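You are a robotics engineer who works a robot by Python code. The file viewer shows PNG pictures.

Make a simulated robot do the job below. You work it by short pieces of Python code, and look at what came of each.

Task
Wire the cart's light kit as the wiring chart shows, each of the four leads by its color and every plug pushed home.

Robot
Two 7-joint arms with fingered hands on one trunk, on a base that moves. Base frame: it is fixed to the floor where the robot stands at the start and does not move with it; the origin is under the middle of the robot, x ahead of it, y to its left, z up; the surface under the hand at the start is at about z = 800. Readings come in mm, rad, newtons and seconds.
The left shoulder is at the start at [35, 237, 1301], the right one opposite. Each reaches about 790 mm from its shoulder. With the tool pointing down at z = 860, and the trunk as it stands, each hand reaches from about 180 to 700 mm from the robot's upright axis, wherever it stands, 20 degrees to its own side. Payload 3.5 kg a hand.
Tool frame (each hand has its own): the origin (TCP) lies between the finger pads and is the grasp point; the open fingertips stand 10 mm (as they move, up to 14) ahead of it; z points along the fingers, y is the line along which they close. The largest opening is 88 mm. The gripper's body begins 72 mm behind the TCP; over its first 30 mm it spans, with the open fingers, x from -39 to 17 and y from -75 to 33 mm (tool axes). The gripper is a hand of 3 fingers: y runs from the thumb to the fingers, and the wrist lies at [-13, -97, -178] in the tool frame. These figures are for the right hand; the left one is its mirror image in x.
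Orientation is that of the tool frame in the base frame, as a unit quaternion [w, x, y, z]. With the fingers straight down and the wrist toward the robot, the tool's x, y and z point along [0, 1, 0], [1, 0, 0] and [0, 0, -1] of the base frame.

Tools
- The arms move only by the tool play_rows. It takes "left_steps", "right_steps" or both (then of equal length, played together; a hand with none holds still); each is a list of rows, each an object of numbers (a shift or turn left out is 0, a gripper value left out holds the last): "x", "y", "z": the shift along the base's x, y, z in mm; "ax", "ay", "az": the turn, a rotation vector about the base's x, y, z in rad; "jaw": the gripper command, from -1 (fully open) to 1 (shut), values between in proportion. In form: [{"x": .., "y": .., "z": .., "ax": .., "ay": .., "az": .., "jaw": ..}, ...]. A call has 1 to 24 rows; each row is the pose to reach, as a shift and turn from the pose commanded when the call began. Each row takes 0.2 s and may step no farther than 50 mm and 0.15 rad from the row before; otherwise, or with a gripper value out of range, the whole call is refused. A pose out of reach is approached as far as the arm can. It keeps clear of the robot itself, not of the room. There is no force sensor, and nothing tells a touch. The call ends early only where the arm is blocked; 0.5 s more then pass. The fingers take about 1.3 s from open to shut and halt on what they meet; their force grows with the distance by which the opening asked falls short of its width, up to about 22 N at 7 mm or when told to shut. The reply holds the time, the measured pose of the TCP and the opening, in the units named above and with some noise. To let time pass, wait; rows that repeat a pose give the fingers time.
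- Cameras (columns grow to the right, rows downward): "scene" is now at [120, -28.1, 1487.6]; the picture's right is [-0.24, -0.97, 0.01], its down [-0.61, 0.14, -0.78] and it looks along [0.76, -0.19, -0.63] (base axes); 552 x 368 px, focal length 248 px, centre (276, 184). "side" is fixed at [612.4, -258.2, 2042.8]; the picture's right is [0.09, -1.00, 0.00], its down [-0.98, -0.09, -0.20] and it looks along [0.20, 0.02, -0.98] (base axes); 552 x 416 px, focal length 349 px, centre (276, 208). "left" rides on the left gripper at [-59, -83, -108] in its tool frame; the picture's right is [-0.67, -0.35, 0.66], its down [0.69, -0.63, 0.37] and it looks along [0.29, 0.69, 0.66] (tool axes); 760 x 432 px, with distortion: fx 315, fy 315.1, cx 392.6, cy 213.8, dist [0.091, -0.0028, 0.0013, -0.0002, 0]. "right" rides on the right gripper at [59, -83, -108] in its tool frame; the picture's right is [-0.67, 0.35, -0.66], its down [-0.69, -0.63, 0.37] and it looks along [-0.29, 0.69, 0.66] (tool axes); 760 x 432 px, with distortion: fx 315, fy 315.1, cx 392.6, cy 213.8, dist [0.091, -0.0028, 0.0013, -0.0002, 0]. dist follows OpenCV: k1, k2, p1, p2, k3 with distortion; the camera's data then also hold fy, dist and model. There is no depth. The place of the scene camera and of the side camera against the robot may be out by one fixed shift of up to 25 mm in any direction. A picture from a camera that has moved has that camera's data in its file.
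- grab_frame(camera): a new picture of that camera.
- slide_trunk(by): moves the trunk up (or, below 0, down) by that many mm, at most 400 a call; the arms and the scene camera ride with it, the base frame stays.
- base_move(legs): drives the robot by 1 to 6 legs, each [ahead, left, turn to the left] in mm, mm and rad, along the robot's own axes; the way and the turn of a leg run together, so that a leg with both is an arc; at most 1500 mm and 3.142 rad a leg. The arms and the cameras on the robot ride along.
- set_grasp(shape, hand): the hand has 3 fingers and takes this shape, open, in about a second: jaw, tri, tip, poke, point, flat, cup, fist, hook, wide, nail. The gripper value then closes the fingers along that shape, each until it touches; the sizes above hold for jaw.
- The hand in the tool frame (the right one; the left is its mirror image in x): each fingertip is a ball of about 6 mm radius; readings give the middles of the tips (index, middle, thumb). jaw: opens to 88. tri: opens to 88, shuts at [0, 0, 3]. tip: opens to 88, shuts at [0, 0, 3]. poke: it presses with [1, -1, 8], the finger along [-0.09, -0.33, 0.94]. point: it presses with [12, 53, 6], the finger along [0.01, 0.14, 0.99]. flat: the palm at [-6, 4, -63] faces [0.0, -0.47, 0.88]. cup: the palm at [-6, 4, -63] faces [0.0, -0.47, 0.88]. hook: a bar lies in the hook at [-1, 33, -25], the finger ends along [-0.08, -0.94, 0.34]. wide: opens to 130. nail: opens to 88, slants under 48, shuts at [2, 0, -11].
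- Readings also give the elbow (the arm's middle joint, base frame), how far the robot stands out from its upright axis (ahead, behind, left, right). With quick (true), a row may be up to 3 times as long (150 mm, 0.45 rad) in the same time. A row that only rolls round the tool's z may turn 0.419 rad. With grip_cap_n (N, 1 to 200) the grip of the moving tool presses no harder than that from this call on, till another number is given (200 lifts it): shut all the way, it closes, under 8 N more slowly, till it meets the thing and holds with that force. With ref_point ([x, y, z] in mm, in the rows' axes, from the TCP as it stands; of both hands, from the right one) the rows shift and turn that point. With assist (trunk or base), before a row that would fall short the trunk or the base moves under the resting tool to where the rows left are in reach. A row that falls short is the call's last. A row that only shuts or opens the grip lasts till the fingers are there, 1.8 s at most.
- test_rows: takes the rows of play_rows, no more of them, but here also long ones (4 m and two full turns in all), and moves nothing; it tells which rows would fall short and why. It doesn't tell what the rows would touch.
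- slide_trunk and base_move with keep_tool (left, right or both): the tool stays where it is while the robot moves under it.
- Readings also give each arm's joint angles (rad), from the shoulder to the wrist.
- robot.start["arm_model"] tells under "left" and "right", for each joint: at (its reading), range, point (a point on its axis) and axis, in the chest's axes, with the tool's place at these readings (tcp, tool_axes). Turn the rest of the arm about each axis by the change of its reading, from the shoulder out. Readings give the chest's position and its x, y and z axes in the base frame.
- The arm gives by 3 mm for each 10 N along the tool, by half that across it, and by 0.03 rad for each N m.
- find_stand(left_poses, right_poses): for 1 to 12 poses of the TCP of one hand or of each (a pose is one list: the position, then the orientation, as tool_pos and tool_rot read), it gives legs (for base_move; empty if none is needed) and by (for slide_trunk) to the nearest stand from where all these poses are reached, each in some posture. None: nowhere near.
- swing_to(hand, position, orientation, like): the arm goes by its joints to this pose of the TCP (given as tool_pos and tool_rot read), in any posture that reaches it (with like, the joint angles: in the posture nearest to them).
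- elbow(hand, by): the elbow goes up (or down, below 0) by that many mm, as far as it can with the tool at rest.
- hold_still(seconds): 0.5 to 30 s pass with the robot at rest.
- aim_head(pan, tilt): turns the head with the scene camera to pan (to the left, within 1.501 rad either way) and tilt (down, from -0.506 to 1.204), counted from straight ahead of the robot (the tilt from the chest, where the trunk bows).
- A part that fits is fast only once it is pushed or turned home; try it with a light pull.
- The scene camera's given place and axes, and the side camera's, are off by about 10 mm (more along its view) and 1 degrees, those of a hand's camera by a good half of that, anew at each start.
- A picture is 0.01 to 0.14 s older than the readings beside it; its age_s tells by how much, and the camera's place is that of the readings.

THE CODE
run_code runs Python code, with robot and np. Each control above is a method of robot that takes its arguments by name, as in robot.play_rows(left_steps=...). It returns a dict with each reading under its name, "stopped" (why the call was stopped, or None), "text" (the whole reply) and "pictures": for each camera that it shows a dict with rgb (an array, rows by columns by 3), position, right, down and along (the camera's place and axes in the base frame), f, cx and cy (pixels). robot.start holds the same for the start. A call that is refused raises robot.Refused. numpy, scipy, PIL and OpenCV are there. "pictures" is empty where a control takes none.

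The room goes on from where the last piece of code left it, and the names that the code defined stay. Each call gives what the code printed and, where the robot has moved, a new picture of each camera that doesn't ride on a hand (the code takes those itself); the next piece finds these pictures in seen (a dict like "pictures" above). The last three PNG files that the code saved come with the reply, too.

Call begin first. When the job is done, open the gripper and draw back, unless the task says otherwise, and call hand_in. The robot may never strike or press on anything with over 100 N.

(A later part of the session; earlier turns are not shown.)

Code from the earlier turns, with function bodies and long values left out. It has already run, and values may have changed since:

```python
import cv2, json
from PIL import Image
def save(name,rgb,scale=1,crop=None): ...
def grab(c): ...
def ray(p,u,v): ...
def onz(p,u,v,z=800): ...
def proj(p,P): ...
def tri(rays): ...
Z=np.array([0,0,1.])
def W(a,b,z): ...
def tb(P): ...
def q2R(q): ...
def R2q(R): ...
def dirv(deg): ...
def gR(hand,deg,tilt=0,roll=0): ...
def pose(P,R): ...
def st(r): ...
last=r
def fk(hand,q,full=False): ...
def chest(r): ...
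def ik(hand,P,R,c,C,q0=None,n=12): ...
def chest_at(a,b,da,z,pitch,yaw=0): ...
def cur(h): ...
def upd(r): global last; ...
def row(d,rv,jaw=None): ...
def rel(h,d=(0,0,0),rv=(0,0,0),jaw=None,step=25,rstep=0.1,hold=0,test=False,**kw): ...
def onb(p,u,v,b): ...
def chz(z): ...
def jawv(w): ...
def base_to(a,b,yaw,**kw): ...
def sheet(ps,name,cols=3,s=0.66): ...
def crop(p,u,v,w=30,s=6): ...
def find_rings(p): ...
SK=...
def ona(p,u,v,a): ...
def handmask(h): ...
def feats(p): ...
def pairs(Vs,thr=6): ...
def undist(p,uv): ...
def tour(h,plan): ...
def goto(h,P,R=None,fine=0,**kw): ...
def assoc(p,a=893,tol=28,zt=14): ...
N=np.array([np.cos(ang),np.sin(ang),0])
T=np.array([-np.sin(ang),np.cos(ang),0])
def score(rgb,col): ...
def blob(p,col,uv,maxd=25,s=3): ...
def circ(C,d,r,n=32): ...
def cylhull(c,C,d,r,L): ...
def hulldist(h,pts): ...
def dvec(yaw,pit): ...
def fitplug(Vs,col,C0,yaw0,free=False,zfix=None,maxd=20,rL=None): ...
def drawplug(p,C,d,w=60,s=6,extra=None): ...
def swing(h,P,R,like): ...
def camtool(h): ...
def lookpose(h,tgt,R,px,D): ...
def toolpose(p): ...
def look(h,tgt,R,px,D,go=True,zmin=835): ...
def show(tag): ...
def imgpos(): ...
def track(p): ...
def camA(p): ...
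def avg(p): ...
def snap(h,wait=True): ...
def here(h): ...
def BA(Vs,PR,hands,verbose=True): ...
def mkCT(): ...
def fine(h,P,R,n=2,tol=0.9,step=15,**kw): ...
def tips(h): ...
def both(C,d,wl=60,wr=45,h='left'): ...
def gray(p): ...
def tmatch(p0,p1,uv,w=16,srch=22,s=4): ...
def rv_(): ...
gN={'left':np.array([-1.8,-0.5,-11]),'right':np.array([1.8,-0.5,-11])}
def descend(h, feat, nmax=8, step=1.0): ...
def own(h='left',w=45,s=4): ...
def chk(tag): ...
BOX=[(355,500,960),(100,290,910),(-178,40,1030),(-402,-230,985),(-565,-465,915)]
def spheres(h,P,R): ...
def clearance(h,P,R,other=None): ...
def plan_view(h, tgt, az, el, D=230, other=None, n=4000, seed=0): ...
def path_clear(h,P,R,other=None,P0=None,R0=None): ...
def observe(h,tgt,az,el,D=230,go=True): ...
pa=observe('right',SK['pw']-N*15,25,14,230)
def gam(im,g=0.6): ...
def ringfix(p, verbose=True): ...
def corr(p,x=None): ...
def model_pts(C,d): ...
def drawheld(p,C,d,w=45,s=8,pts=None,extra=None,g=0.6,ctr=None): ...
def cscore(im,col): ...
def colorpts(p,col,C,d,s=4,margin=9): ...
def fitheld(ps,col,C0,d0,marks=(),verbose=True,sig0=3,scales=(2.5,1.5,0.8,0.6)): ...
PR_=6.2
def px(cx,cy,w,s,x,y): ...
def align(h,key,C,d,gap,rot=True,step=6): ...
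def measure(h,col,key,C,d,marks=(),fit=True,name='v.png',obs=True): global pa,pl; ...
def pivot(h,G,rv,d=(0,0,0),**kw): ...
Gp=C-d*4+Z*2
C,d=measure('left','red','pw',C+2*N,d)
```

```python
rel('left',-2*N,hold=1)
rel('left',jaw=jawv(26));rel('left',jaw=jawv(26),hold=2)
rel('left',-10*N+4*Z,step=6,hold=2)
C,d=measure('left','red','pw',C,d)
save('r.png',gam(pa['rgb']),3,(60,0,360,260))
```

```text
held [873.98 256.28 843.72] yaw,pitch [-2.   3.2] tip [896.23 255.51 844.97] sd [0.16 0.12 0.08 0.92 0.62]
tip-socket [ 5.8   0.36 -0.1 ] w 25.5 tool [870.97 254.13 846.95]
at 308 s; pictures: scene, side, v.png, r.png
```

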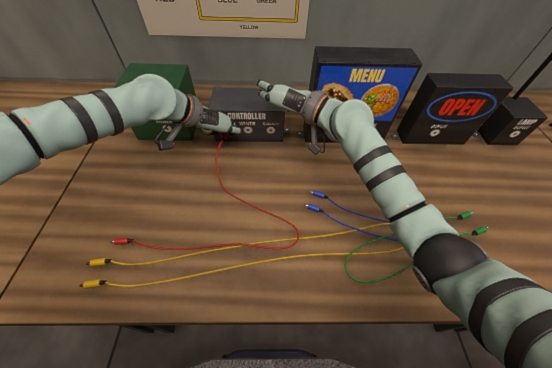

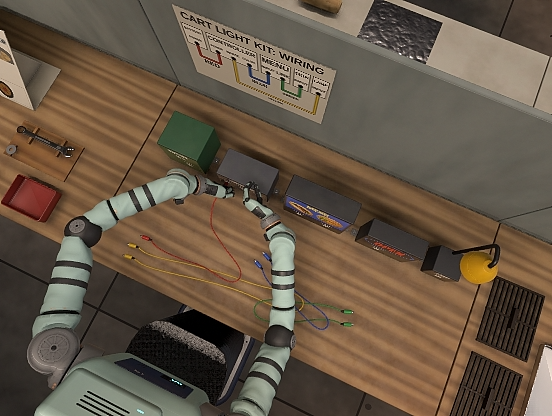

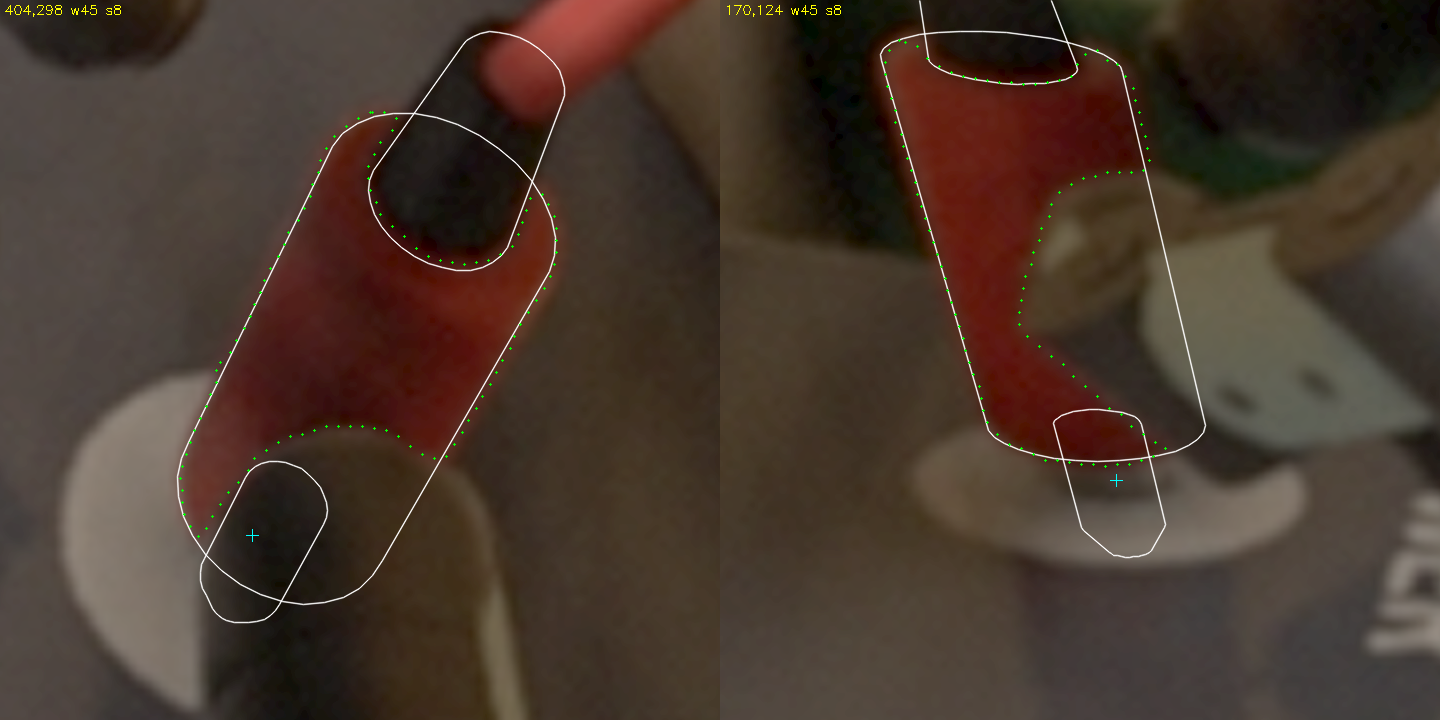

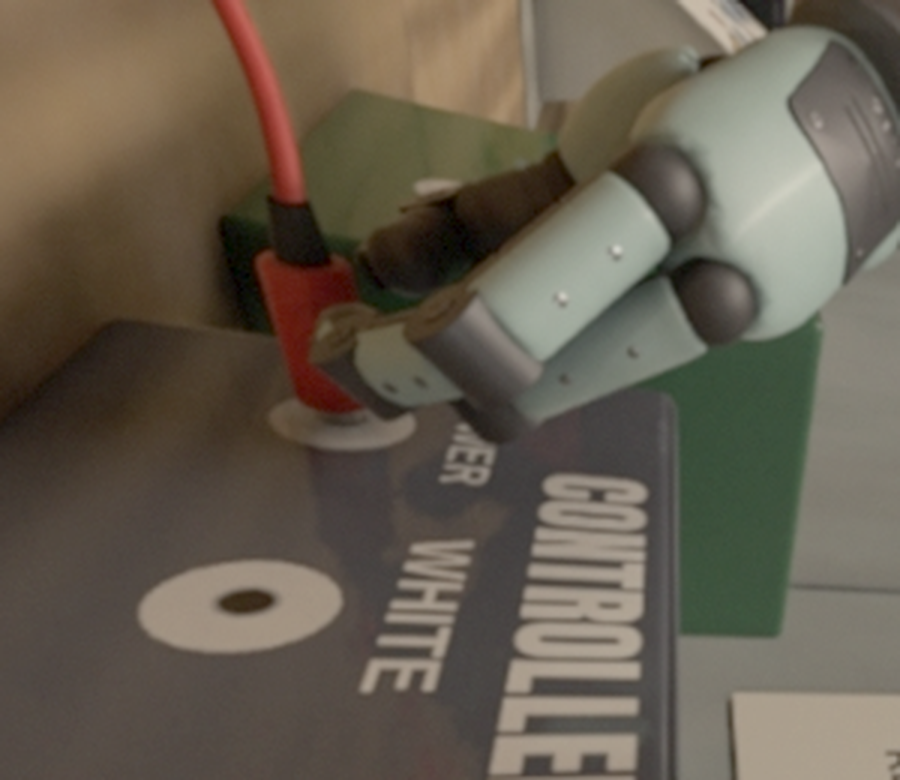

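```python
gT={'left':np.array([-0.3,-0.8,2.5]),'right':np.array([0.3,-0.8,2.5])}
rel('left',-35*N+25*Z)
upd(robot.set_grasp(shape='tip',hand='left'));rel('left',jaw=jawv(24),grip_cap_n=200)
Rp=gR('left',0,45);G=C-d*(12.5+7)
Pp=G-Rp@gT['left'];print(clearance('left',Pp+N*12,Rp),goto('left',Pp+Z*20-N*15,Rp,test=True))
goto('left',Pp+Z*20-N*15,Rp)
fine('left',Pp+Z*6-N*4,Rp,step=8,n=1);fine('left',Pp,Rp,step=4,n=1)
def tipsview(h,C,d,name='v.png'):
    o_='left' if h=='right' else 'right'
    p1=snap(h);p2=ringfix(snap(o_,False),False);tp=tips(h)[[0,2]];print('tips rel. to shoulder',[tb(t-(C-d*12.5)) for t in tp],last[h+'_grip_width'])
    Image.fromarray(np.hstack([drawheld(p1,C,d,60,6,extra=tp),drawheld(p2,C,d,60,6,extra=tp)])).save(name)
tipsview('left',C,d)
```

```text
10.62133249738713 every row is in reach
left fingertips at the last pose, as now bent (base frame): [[873.0, -47.0, 862.0], [855.0, -25.0, 898.0], [880.0, -25.0, 863.0]]
fine left 1 [ 2.69  0.38 -0.16] 0.29
fine left 1 [-1.33 -0.23  0.35] 0.22
tips rel. to shoulder [array([ -8.19, -17.61,   0.28]), array([-8.63, 18.49,  1.  ])] 22.5
at 315 s; pictures: scene, side, v.png
```

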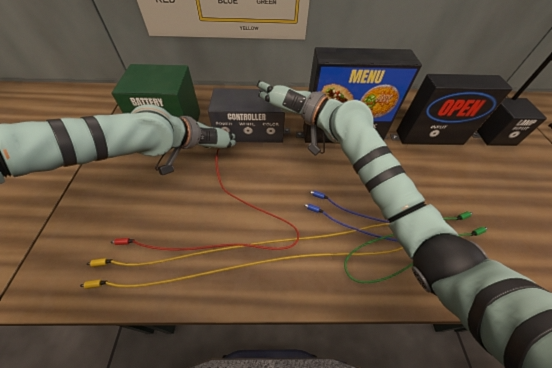

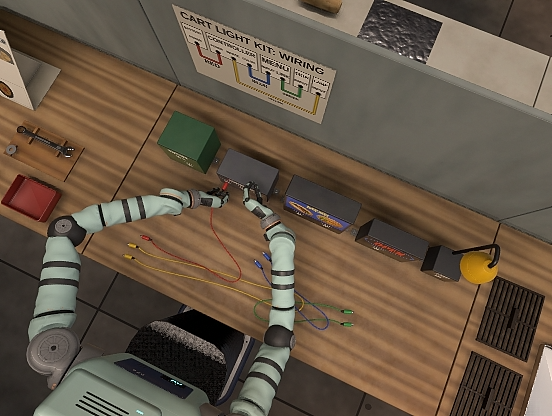

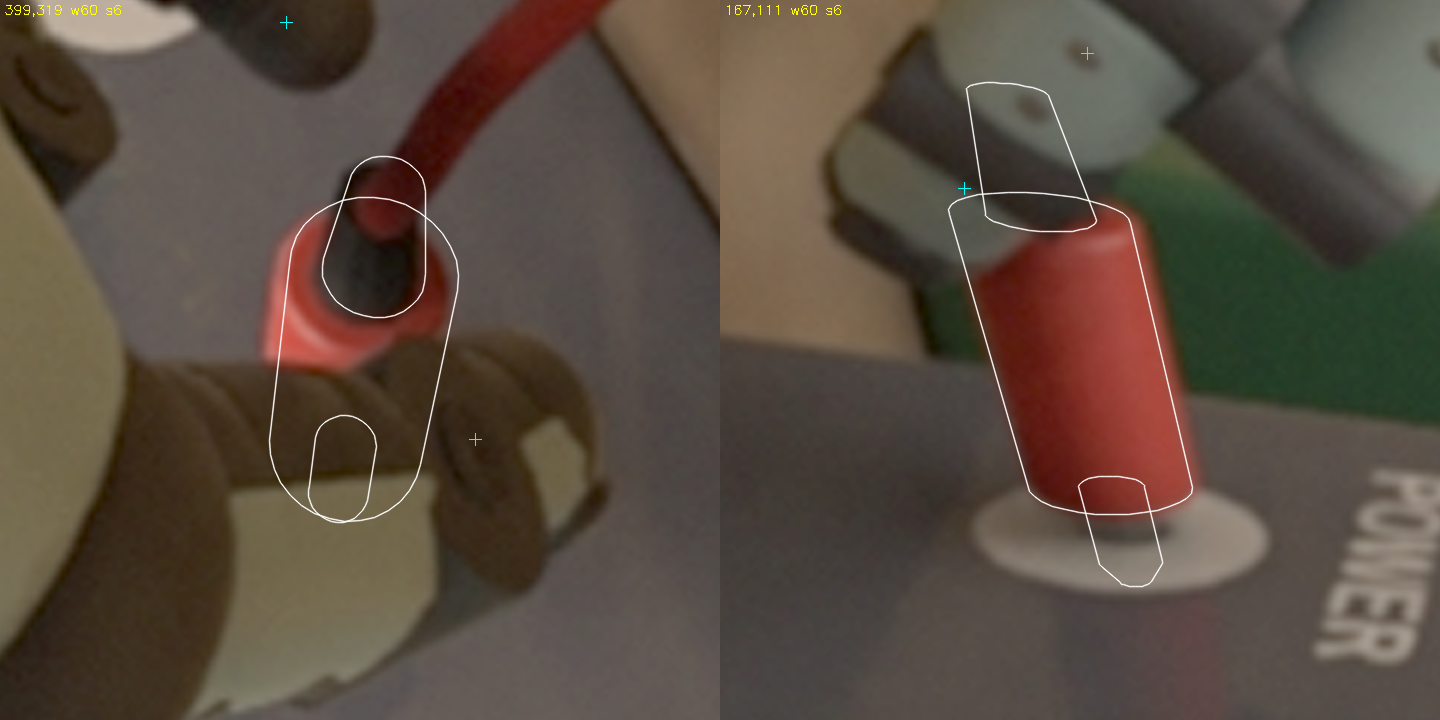

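```python
rel('left',2*N+0.8*Z,hold=1)
rel('left',jaw=1,grip_cap_n=7);rel('left',jaw=1,hold=2);rel('left',jaw=1,grip_cap_n=200,hold=2);print(last['left_grip_width'],last['left_fingertips'])
def pushlog(h,col,key,steps,dv=None):
    o_='left' if h=='right' else 'right';ims=[]
    ref=None
    for s_ in [0]+list(steps):
        if s_: r=rel(h,N*s_ if dv is None else dv*s_,step=1.0,hold=2)
        p=ringfix(snap(o_,False),False);c=corr(p)
        if ref is None:
            ref=p;u=proj(c,SK[key]-N*16)[0];F=SK[key]-N*5+T*(6 if h=='right' else -6)*0.5;uf=proj(c,F)[0];ax=proj(c,F+N)[0]-uf
        print(s_,'tool',tb(here(h)[0]),'w',last[h+'_grip_width'])
        im=gam(crop(p,u[0],u[1],45,4)).copy()
        q=proj(c,circ(SK[key],N,PR_));cv2.polylines(im,[((q-u+45)*4).round().astype(np.int32)],True,(0,255,255),1,cv2.LINE_AA)
        ims.append(im)
    while len(ims)%4: ims.append(ims[0]*0)
    Image.fromarray(np.vstack([np.hstack(ims[i:i+4]) for i in range(0,len(ims),4)])).save('v.png')
pushlog('left','red','pw',[2,2,2,2,2])
```

```text
0.0 [[-3.5, -12.2, -3.0], [7.7, -2.7, -48.9], [4.6, 7.5, -2.9]]
0 tool [852.94 255.65 845.81] w 0.0
2 tool [854.62 254.37 845.22] w 0.0
2 tool [856.1  253.15 845.49] w 0.0
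2 tool [859.1  254.78 844.83] w 0.0
2 tool [860.63 254.99 845.41] w 0.0
2 tool [864.08 254.42 846.04] w 0.0
at 328 s; pictures: scene, side, v.png
```

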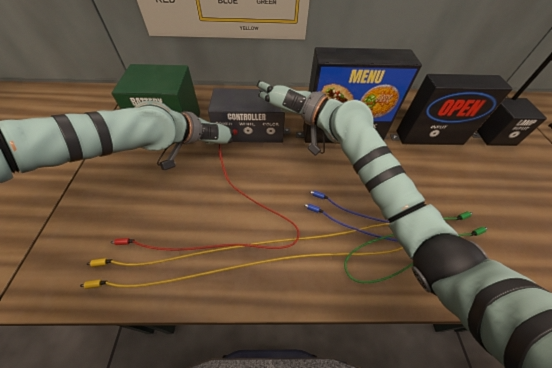

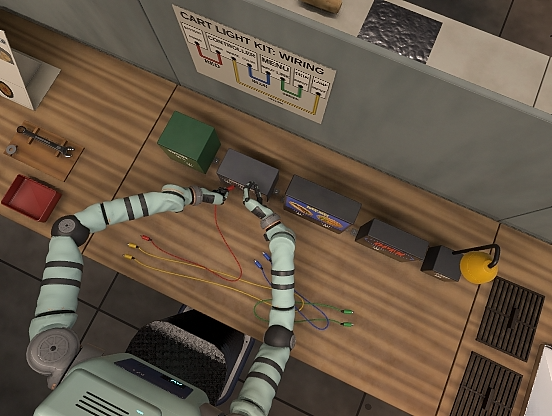

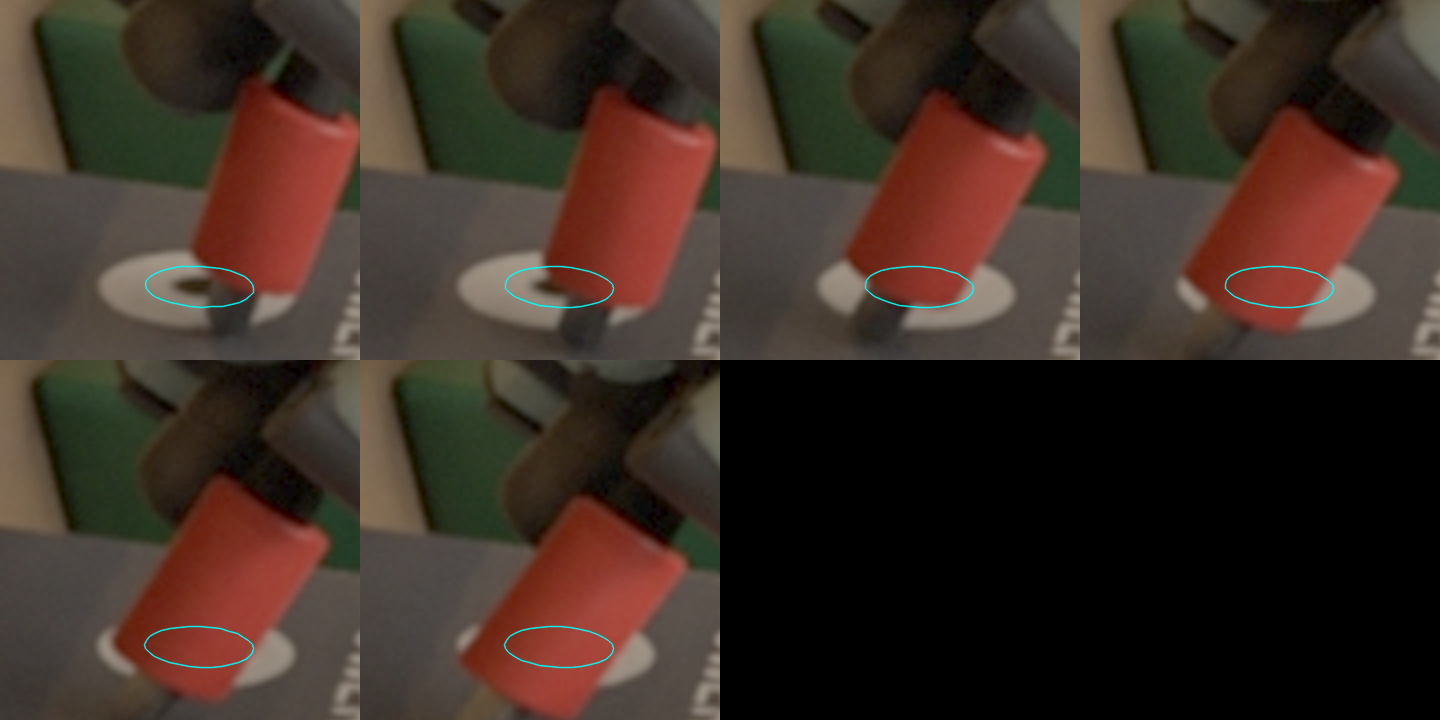

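```python
pl=snap('left');pa=snap('right',False)
save('l.png',gam(pl['rgb']),3,(250,130,600,432));save('r.png',gam(pa['rgb']),3,(40,0,360,260));print(last['left_fingertips'])
```

```text
[[-3.1, -13.8, -4.4], [7.0, -2.1, -49.4], [5.0, 8.7, -3.4]]
at 328 s; pictures: scene, side, l.png, r.png
```

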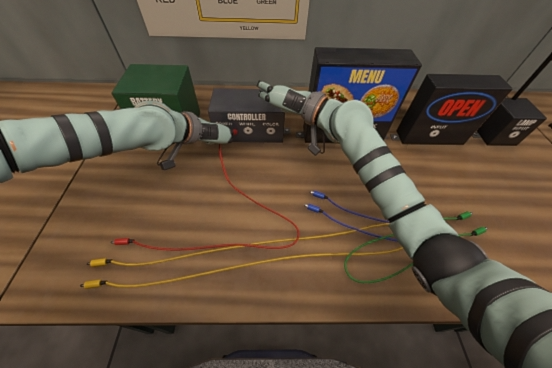

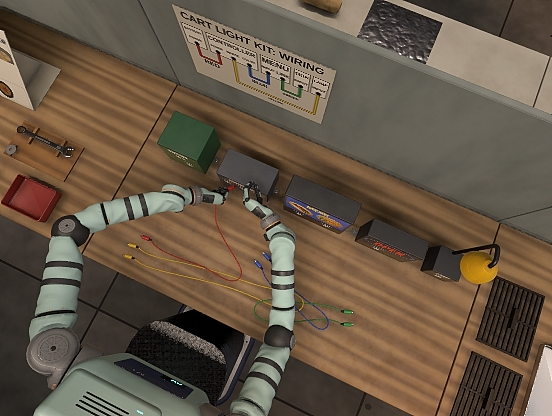

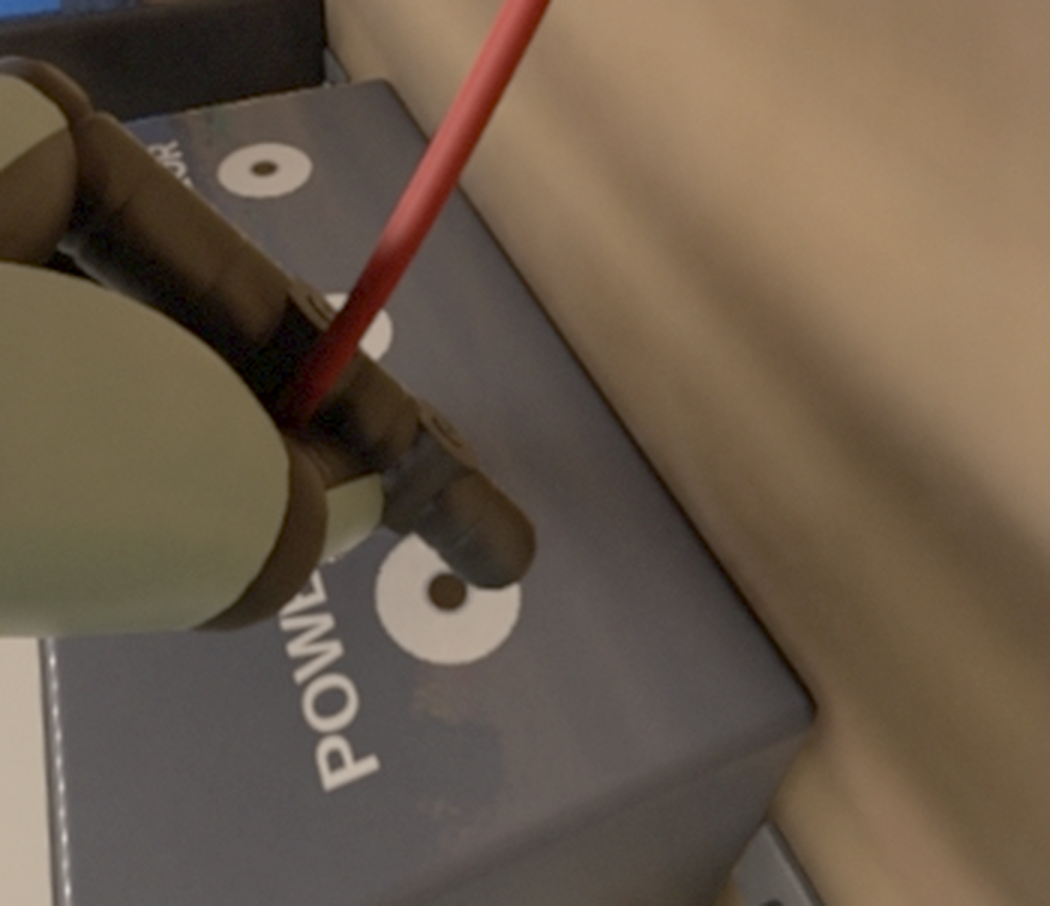

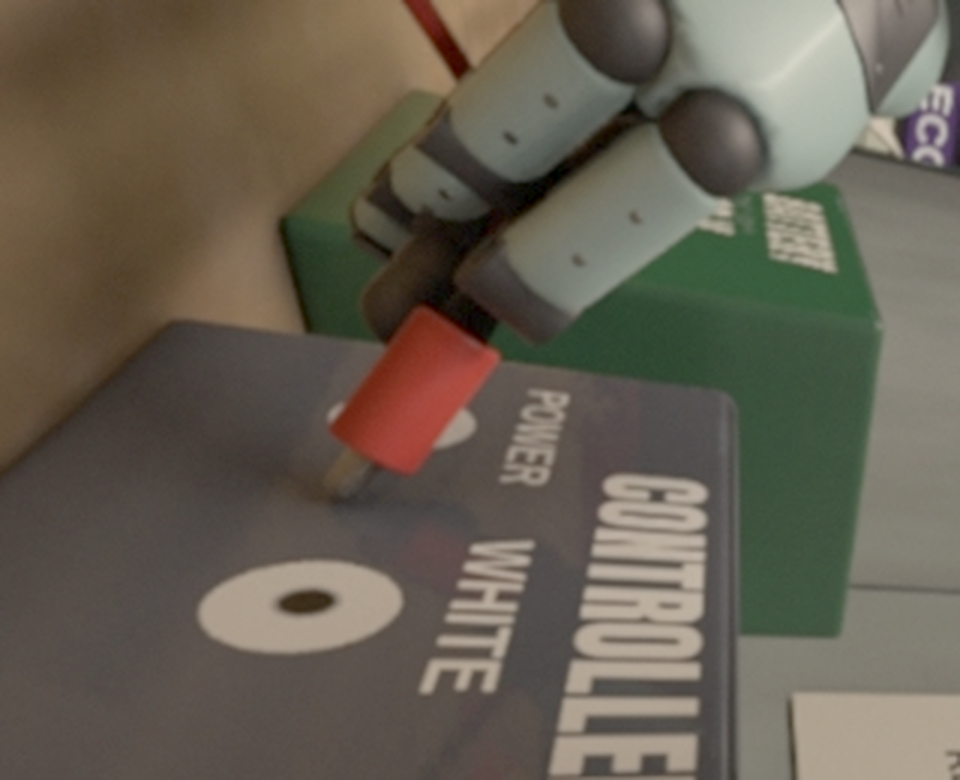

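```python
rel('left',-N*40,step=15)
Rq=gR('left',10,28);print(clearance('left',W(780,270,825),Rq))
goto('left',W(780,270,826),Rq,step=12,rstep=0.06)
p1=snap('left')
rel('left',jaw=jawv(40));rel('left',jaw=jawv(40),hold=3)
p2=snap('left')
goto('left',W(780,280,870),gR('left',20,15),step=15)
p3=snap('left');sheet([p1,p2,p3],'v.png',2,1);print(last['left_fingertips'])
```

```text
-1.765895185717909
[[-0.2, 26.1, 3.1], [7.7, -3.4, -39.6], [-0.3, -27.0, 3.7]]
at 337 s; pictures: scene, side, v.png
```

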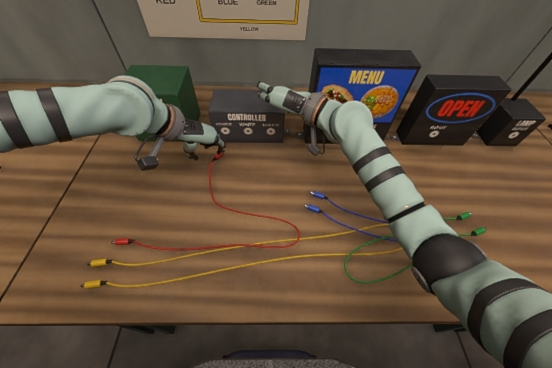

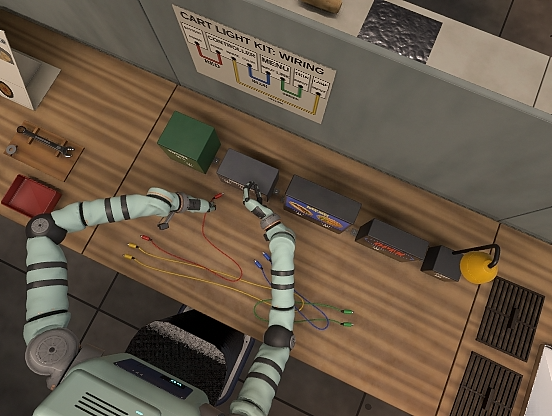

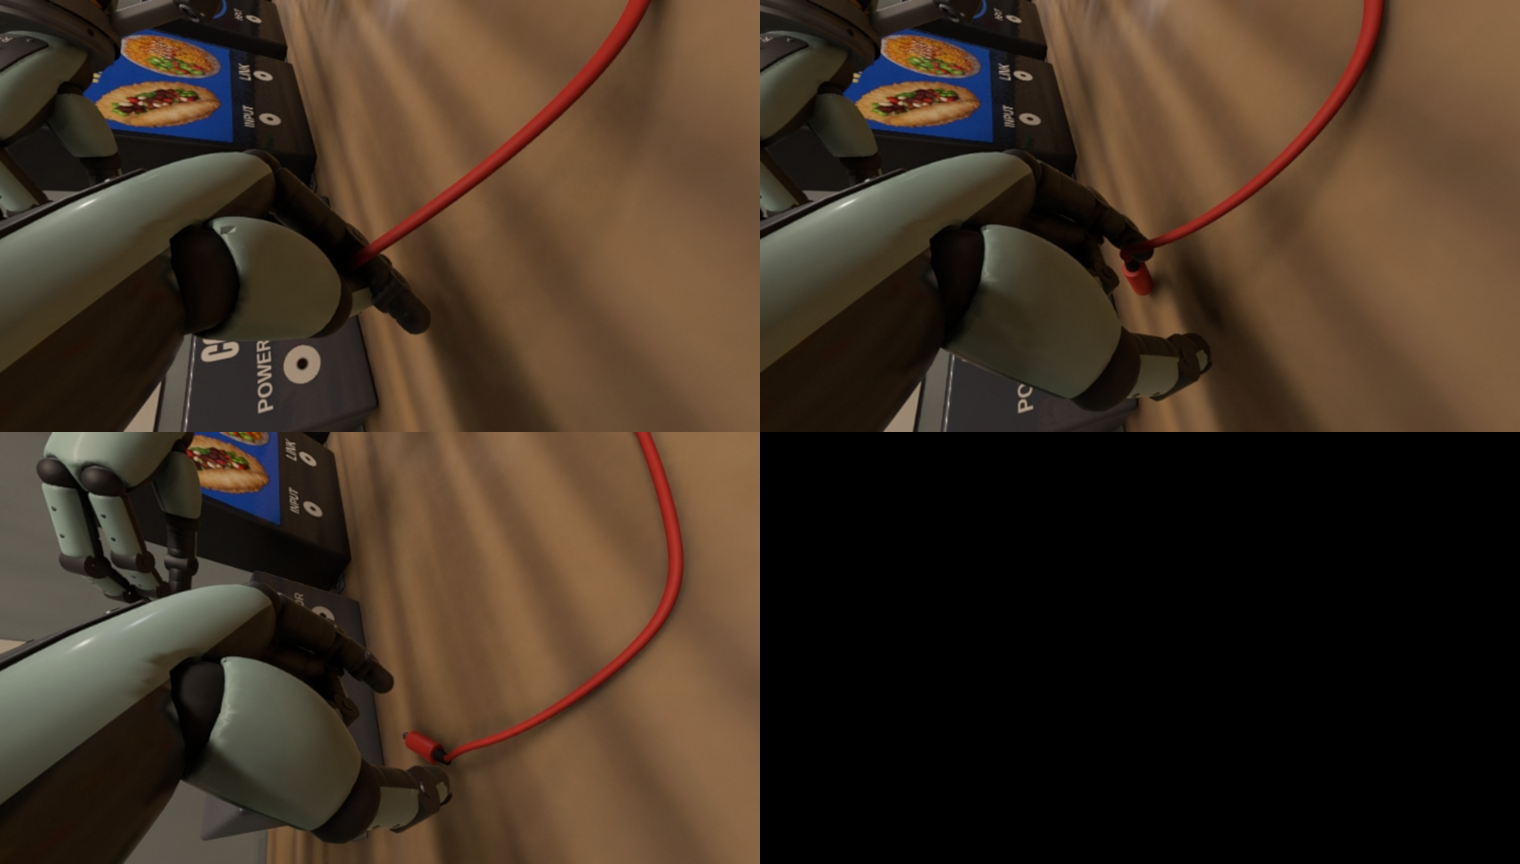

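```python
def lying(ps,col,C0,yaw0,z=806.4):
    # plug on the table: coarse fit, then the edge fit
    C,d,yaw=fitplug(ps,col,C0,yaw0,zfix=z,maxd=25)
    C,d,pts=fitheld(ps,col,C,d,sig0=1.5)
    Image.fromarray(np.hstack([drawheld(p,C,d,45,5,pts=q) for p,q in zip(ps,pts)])).save('v.png')
    return C,d,np.degrees(np.arctan2(d@T,d@N))
p4=tour('left',[((770,310,850),20,0,0)])[0]
R1=lying([p3,p4],'red',onz(corr(p3),424,746-432,806.4),-45)
for h in ('left','right'):
  for yw in (R1[2],R1[2]+15,R1[2]+25):
    Rg=gR(h,yw,25);G=R1[0]-R1[1]*7;G[2]=808
    S,r_=spheres(h,G-Rg@gN[h],Rg);a=S@N;b=S@T;z=S[:,2]
    print(h,round(yw),[round(min(np.sqrt(np.maximum(890-a,0)**2+np.maximum(np.maximum(b0-b,b-b1),0)**2+np.maximum(z-zt,0)**2)-r_)) for b0,b1,zt in BOX[:3]],goto(h,G-Rg@gN[h],Rg,test=True)[:120])
```

```text
red 2 [838.2  270.95 806.4 ] yaw,pitch [-39.74   0.  ] r,L 6.2 25 med 0.97
held [837.84 271.31 805.86] yaw,pitch [-37.93  -0.36] tip [855.43 257.6  805.72] sd [0.54 0.5  0.62 1.02 2.14]
left -38 [-11, 30, 203] every row is in reach
left fingertips at the last pose, as now bent (base frame): [[858.0, -35.0, 796.0], [876.0, -10.0,
left -23 [18, 38, 194] every row is in reach
left fingertips at the last pose, as now bent (base frame): [[864.0, -38.0, 796.0], [875.0, -10.0,
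left -13 [37, 38, 189] every row is in reach
left fingertips at the last pose, as now bent (base frame): [[868.0, -40.0, 796.0], [874.0, -10.0,
right -38 [36, 21, 198] every row is in reach
right fingertips at the last pose, as now bent (base frame): [[886.0, -13.0, 796.0], [892.0, -23.0
right -23 [40, 27, 170] every row is in reach
right fingertips at the last pose, as now bent (base frame): [[885.0, -11.0, 796.0], [894.0, -19.0
right -13 [45, 32, 150] every row is in reach
right fingertips at the last pose, as now bent (base frame): [[884.0, -9.0, 796.0], [894.0, -16.0,
at 338 s; pictures: scene, side, v.png
```

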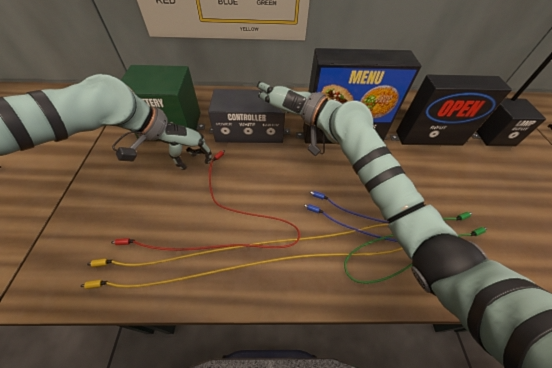

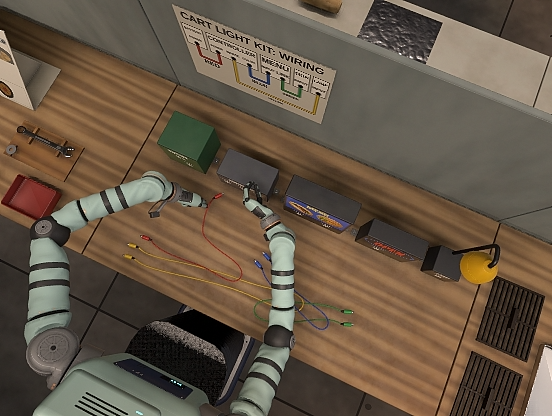

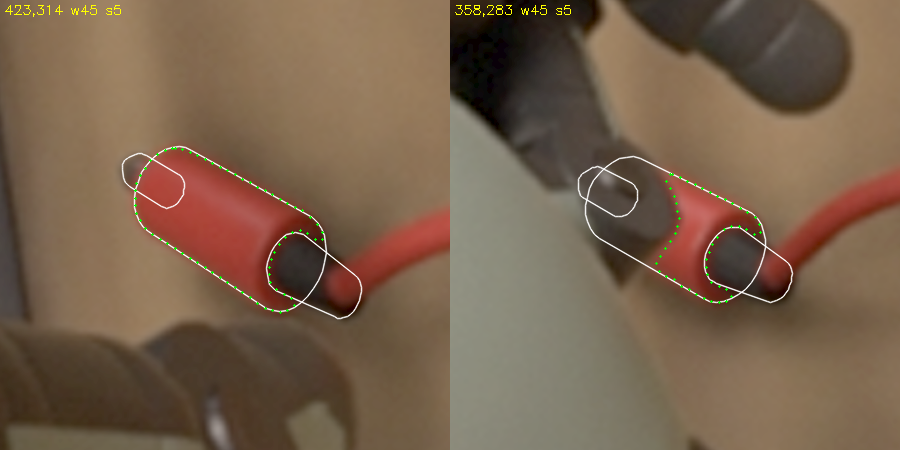

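```python
def ownview(h,C,d):
    p=snap(h);return p,drawheld(p,C,d,45,5,extra=tips(h)[[0,2]],g=0.7)
def prepick(h,plug,yaw=None,tilt=23,back=6.5,w=23):
    yaw=plug[2] if yaw is None else yaw
    if last[h+'_shape']!='nail': upd(robot.set_grasp(shape='nail',hand=h))
    rel(h,jaw=jawv(w),grip_cap_n=200)
    Rg=gR(h,yaw,tilt);G=plug[0]-plug[1]*back;G[2]=812;P=G-Rg@gN[h]
    t=goto(h,P+Z*35,Rg,test=True)
    if not t.startswith('every'): print(t);return
    goto(h,P+Z*35,Rg)
    fine(h,P+Z*10,Rg,step=10,n=1);fine(h,P,Rg,step=4,n=1)
    p,im=ownview(h,plug[0],plug[1]);print([tb(t-G) for t in tips(h)[[0,2]]]);return im
def dopick(h,plug):
    descend(h,plug[0]-plug[1]*14)
    rel(h,jaw=1,grip_cap_n=5);rel(h,jaw=1,hold=3);print(last[h+'_grip_width'],last[h+'_fingertips'])
    _,i1=ownview(h,plug[0],plug[1])
    rel(h,Z*16,step=6,hold=2);print(last[h+'_grip_width'],last[h+'_fingertips'])
    _,i2=ownview(h,plug[0]+15*Z,plug[1]);return [i1,i2]
i0=prepick('left',R1,R1[2]+14)
Image.fromarray(i0).save('v.png')
```

```text
fine left 1 [-1.02  0.73 -0.58] 0.3
fine left 1 [ 0.09 -0.04  0.59] 0.38
[array([ -7.21, -16.54,  -0.29]), array([ 7.63, 16.15,  0.4 ])]
at 348 s; pictures: scene, side, v.png
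```

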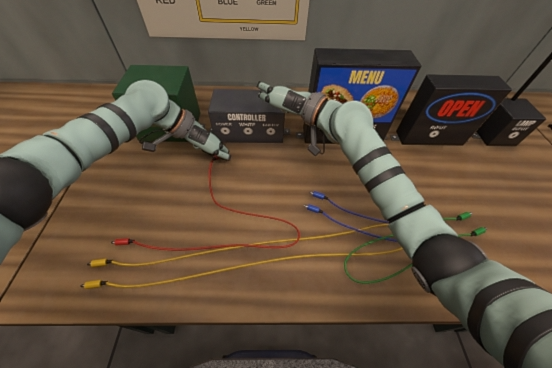

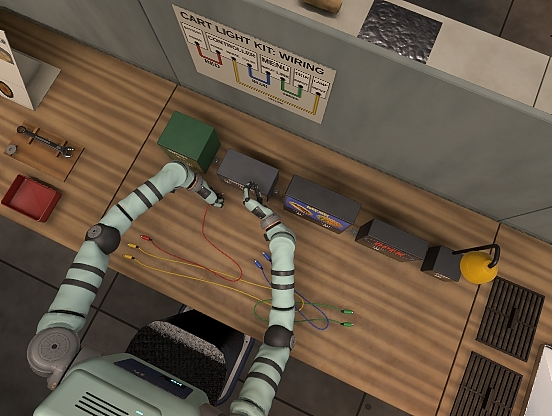

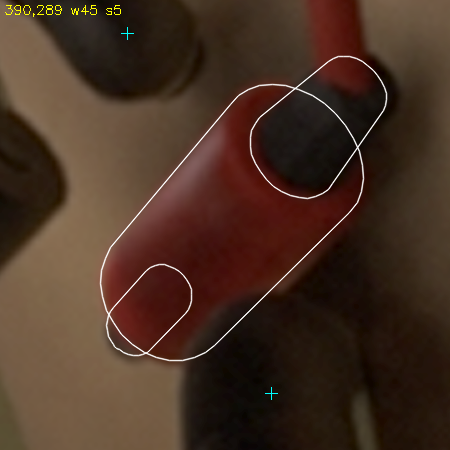

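```python
rel('left',R1[1]*1.5,hold=1)
ims=dopick('left',R1);Image.fromarray(np.hstack(ims)).save('v.png')
```

```text
1 z 812.2 got 0.7 index [ 0.02 -0.  ] thumb [0.16 0.43]
2 z 812.2 got 0.8 index [0.01 0.01] thumb [ 0.05 -0.03]
3 z 810.0 got 2.3 index [ 0.06 -0.11] thumb [0.04 0.01]
4 z 808.0 got 4.0 index [-0.17 -0.34] thumb [-0.07  0.2 ]
5 z 807.9 got 4.3 index [-0.17 -0.35] thumb [-0.25  0.49]
6 z 807.3 got 4.9 index [-0.24 -0.25] thumb [-0.29  0.4 ]
7 z 806.6 got 5.4 index [-1.67 -0.56] thumb [-0.72  1.2 ]
10.4 [[-3.1, 9.3, -10.3], [7.0, -2.9, -44.5], [-1.9, -12.6, -12.2]]
8.4 [[-2.5, 9.0, -10.3], [6.7, -2.2, -45.4], [-1.9, -12.6, -12.2]]
at 358 s; pictures: scene, side, v.png
```

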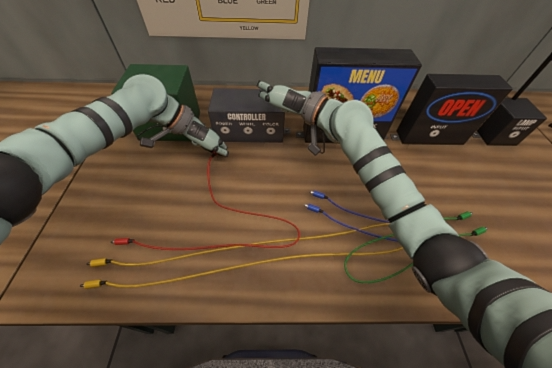

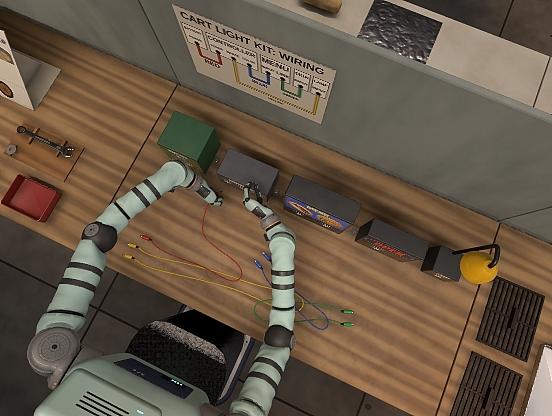

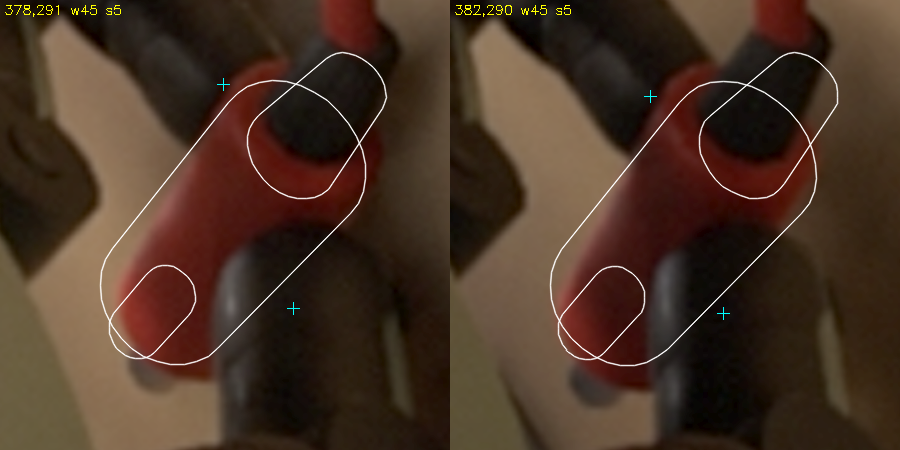

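```python
def tosocket(h,key,tilt=23,gap=42):
    Rn=gR(h,0,tilt);G=SK[key]-N*gap+Z*2
    goto(h,G-Rn@gN[h],Rn,step=12,rstep=0.06)
def guess(h,tilt=23):
    P,R=here(h);sx=1 if h=='left' else -1
    d=R@np.array([sx*np.cos(np.radians(tilt-2)),0,np.sin(np.radians(tilt-2))])
    return P+R@(gN[h]+[0,-1,2])+d*6,d
rel('left',jaw=1,grip_cap_n=8)
rel('left',Z*15-N*5,step=10)
tosocket('left','pw')
C,d=guess('left');C,d=measure('left','red','pw',C,d)
```

```text
held [853.24 254.91 847.38] yaw,pitch [-5.54 -0.03] tip [875.44 252.75 847.37] sd [0.11 0.12 0.09 0.73 0.49]
tip-socket [-14.98  -2.4    2.3 ] w 8.9 tool [855.08 253.56 839.56]
at 362 s; pictures: scene, side, v.png
```

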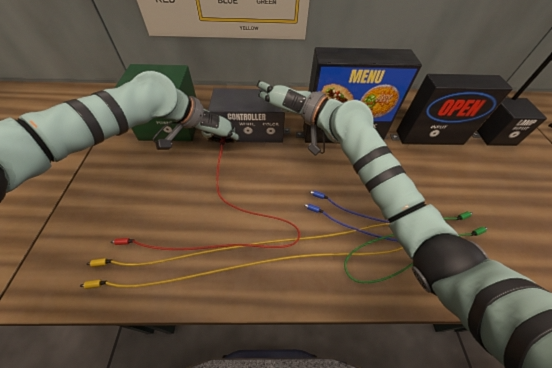

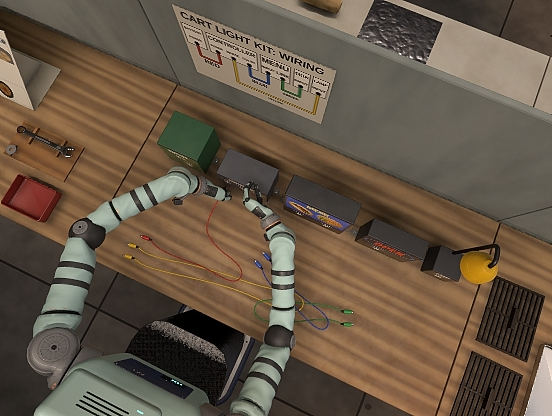

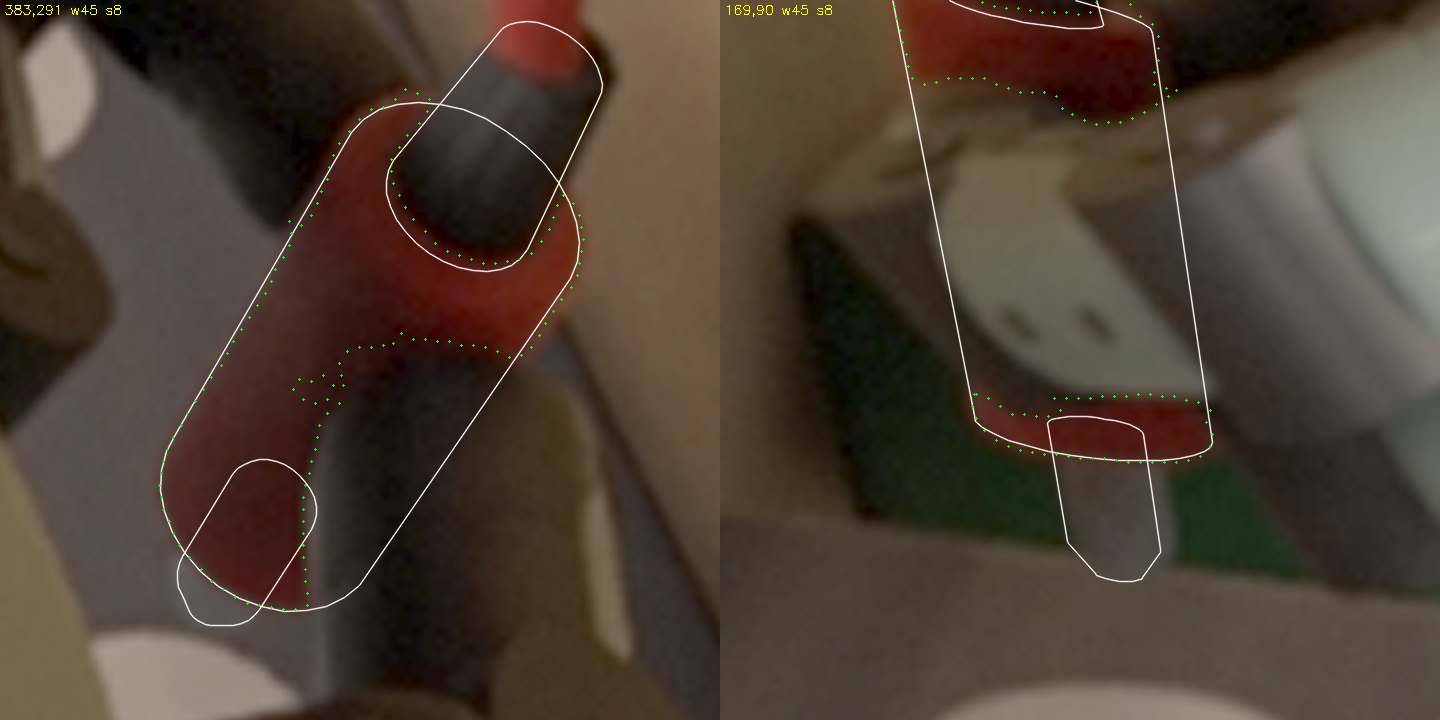

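```python
C,d,pts=fitheld([pl,pa],'red',C,d,[(1,'axis',px(169,90,45,8,1124,520))])
C,d=align('left','pw',C,dvec(np.degrees(np.arctan2(d@T,d@N))*0.7,np.degrees(np.arcsin(d[2]))),4)
C,d=measure('left','red','pw',C,d)
```

```text
held [853.25 255.13 847.55] yaw,pitch [-4.1   1.21] tip [875.49 253.54 848.02] sd [0.13 0.13 0.09 0.76 0.36]
clear -7.5 move [10.79  0.12 -2.52] [0.   1.21 2.87]
held [862.95 255.69 844.34] yaw,pitch [-2.26 -0.32] tip [885.23 254.82 844.22] sd [0.14 0.14 0.1  0.76 0.64]
tip-socket [-5.2  -0.33 -0.85] w 8.9 tool [864.62 254.62 836.55]
at 363 s; pictures: scene, side, v.png
```

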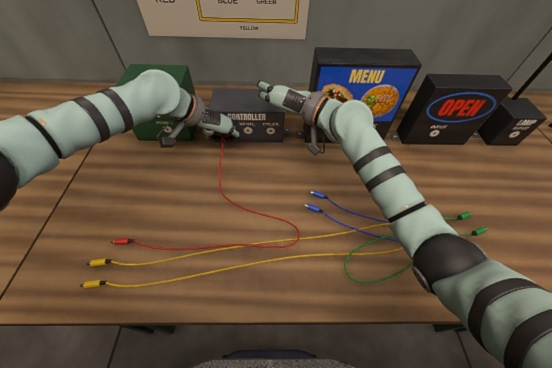

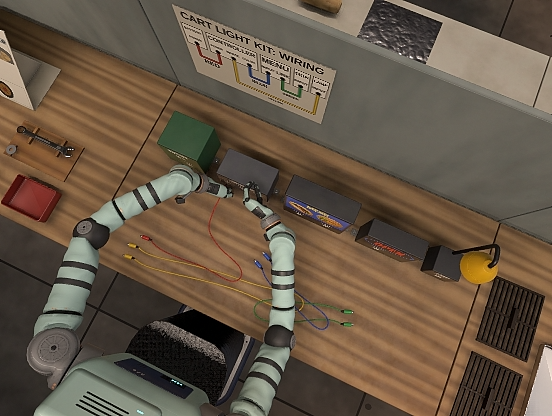

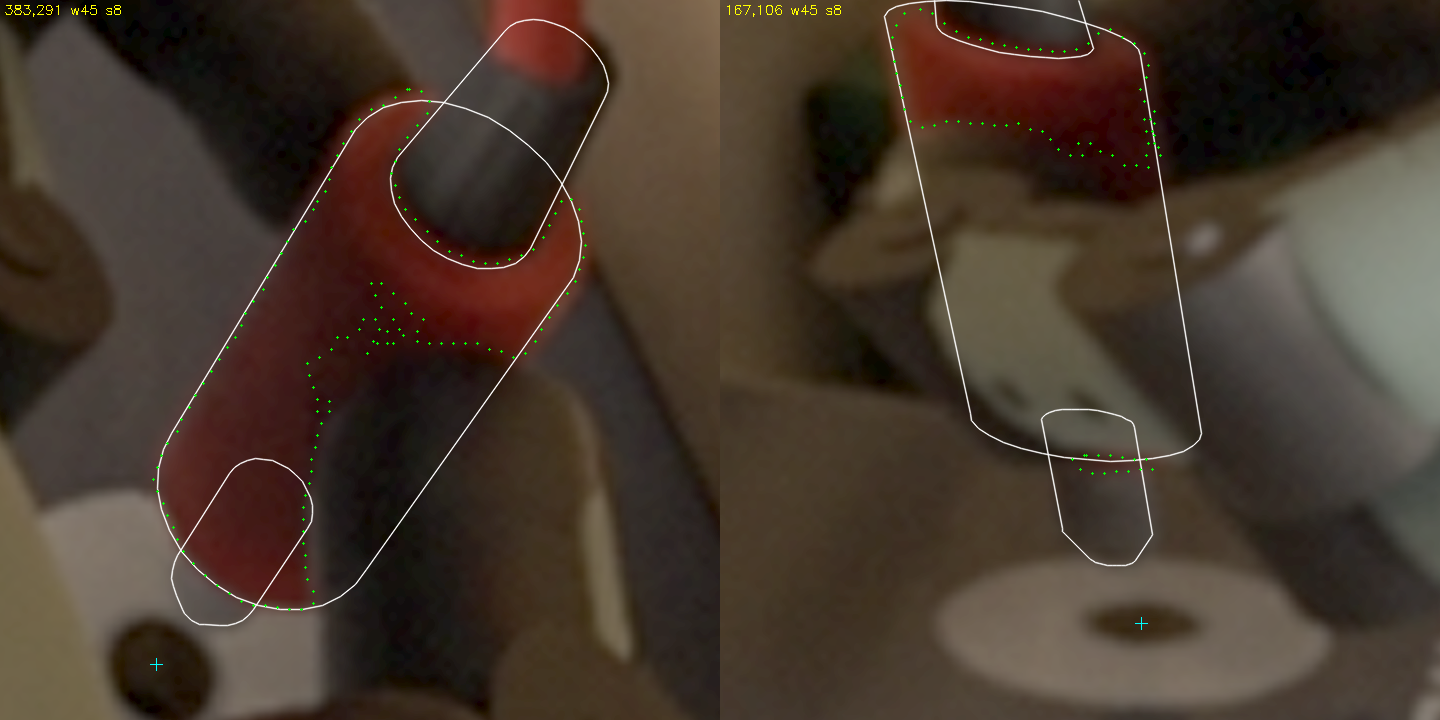

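```python
mv=0.4*T+0.3*Z+3*N
rel('left',mv,step=3,hold=1);rel('left',6*N,step=2,hold=2)
C,d=measure('left','red','pw',C+mv+6*N,d,name='v0.png')
```

```text
held [870.09 256.09 844.92] yaw,pitch [0.22 1.14] tip [892.39 256.18 845.36] sd [0.24 0.23 0.13 0.9  0.7 ]
tip-socket [1.96 1.03 0.29] w 8.8 tool [873.13 254.99 836.86]
at 366 s; pictures: scene, side, v0.png
```

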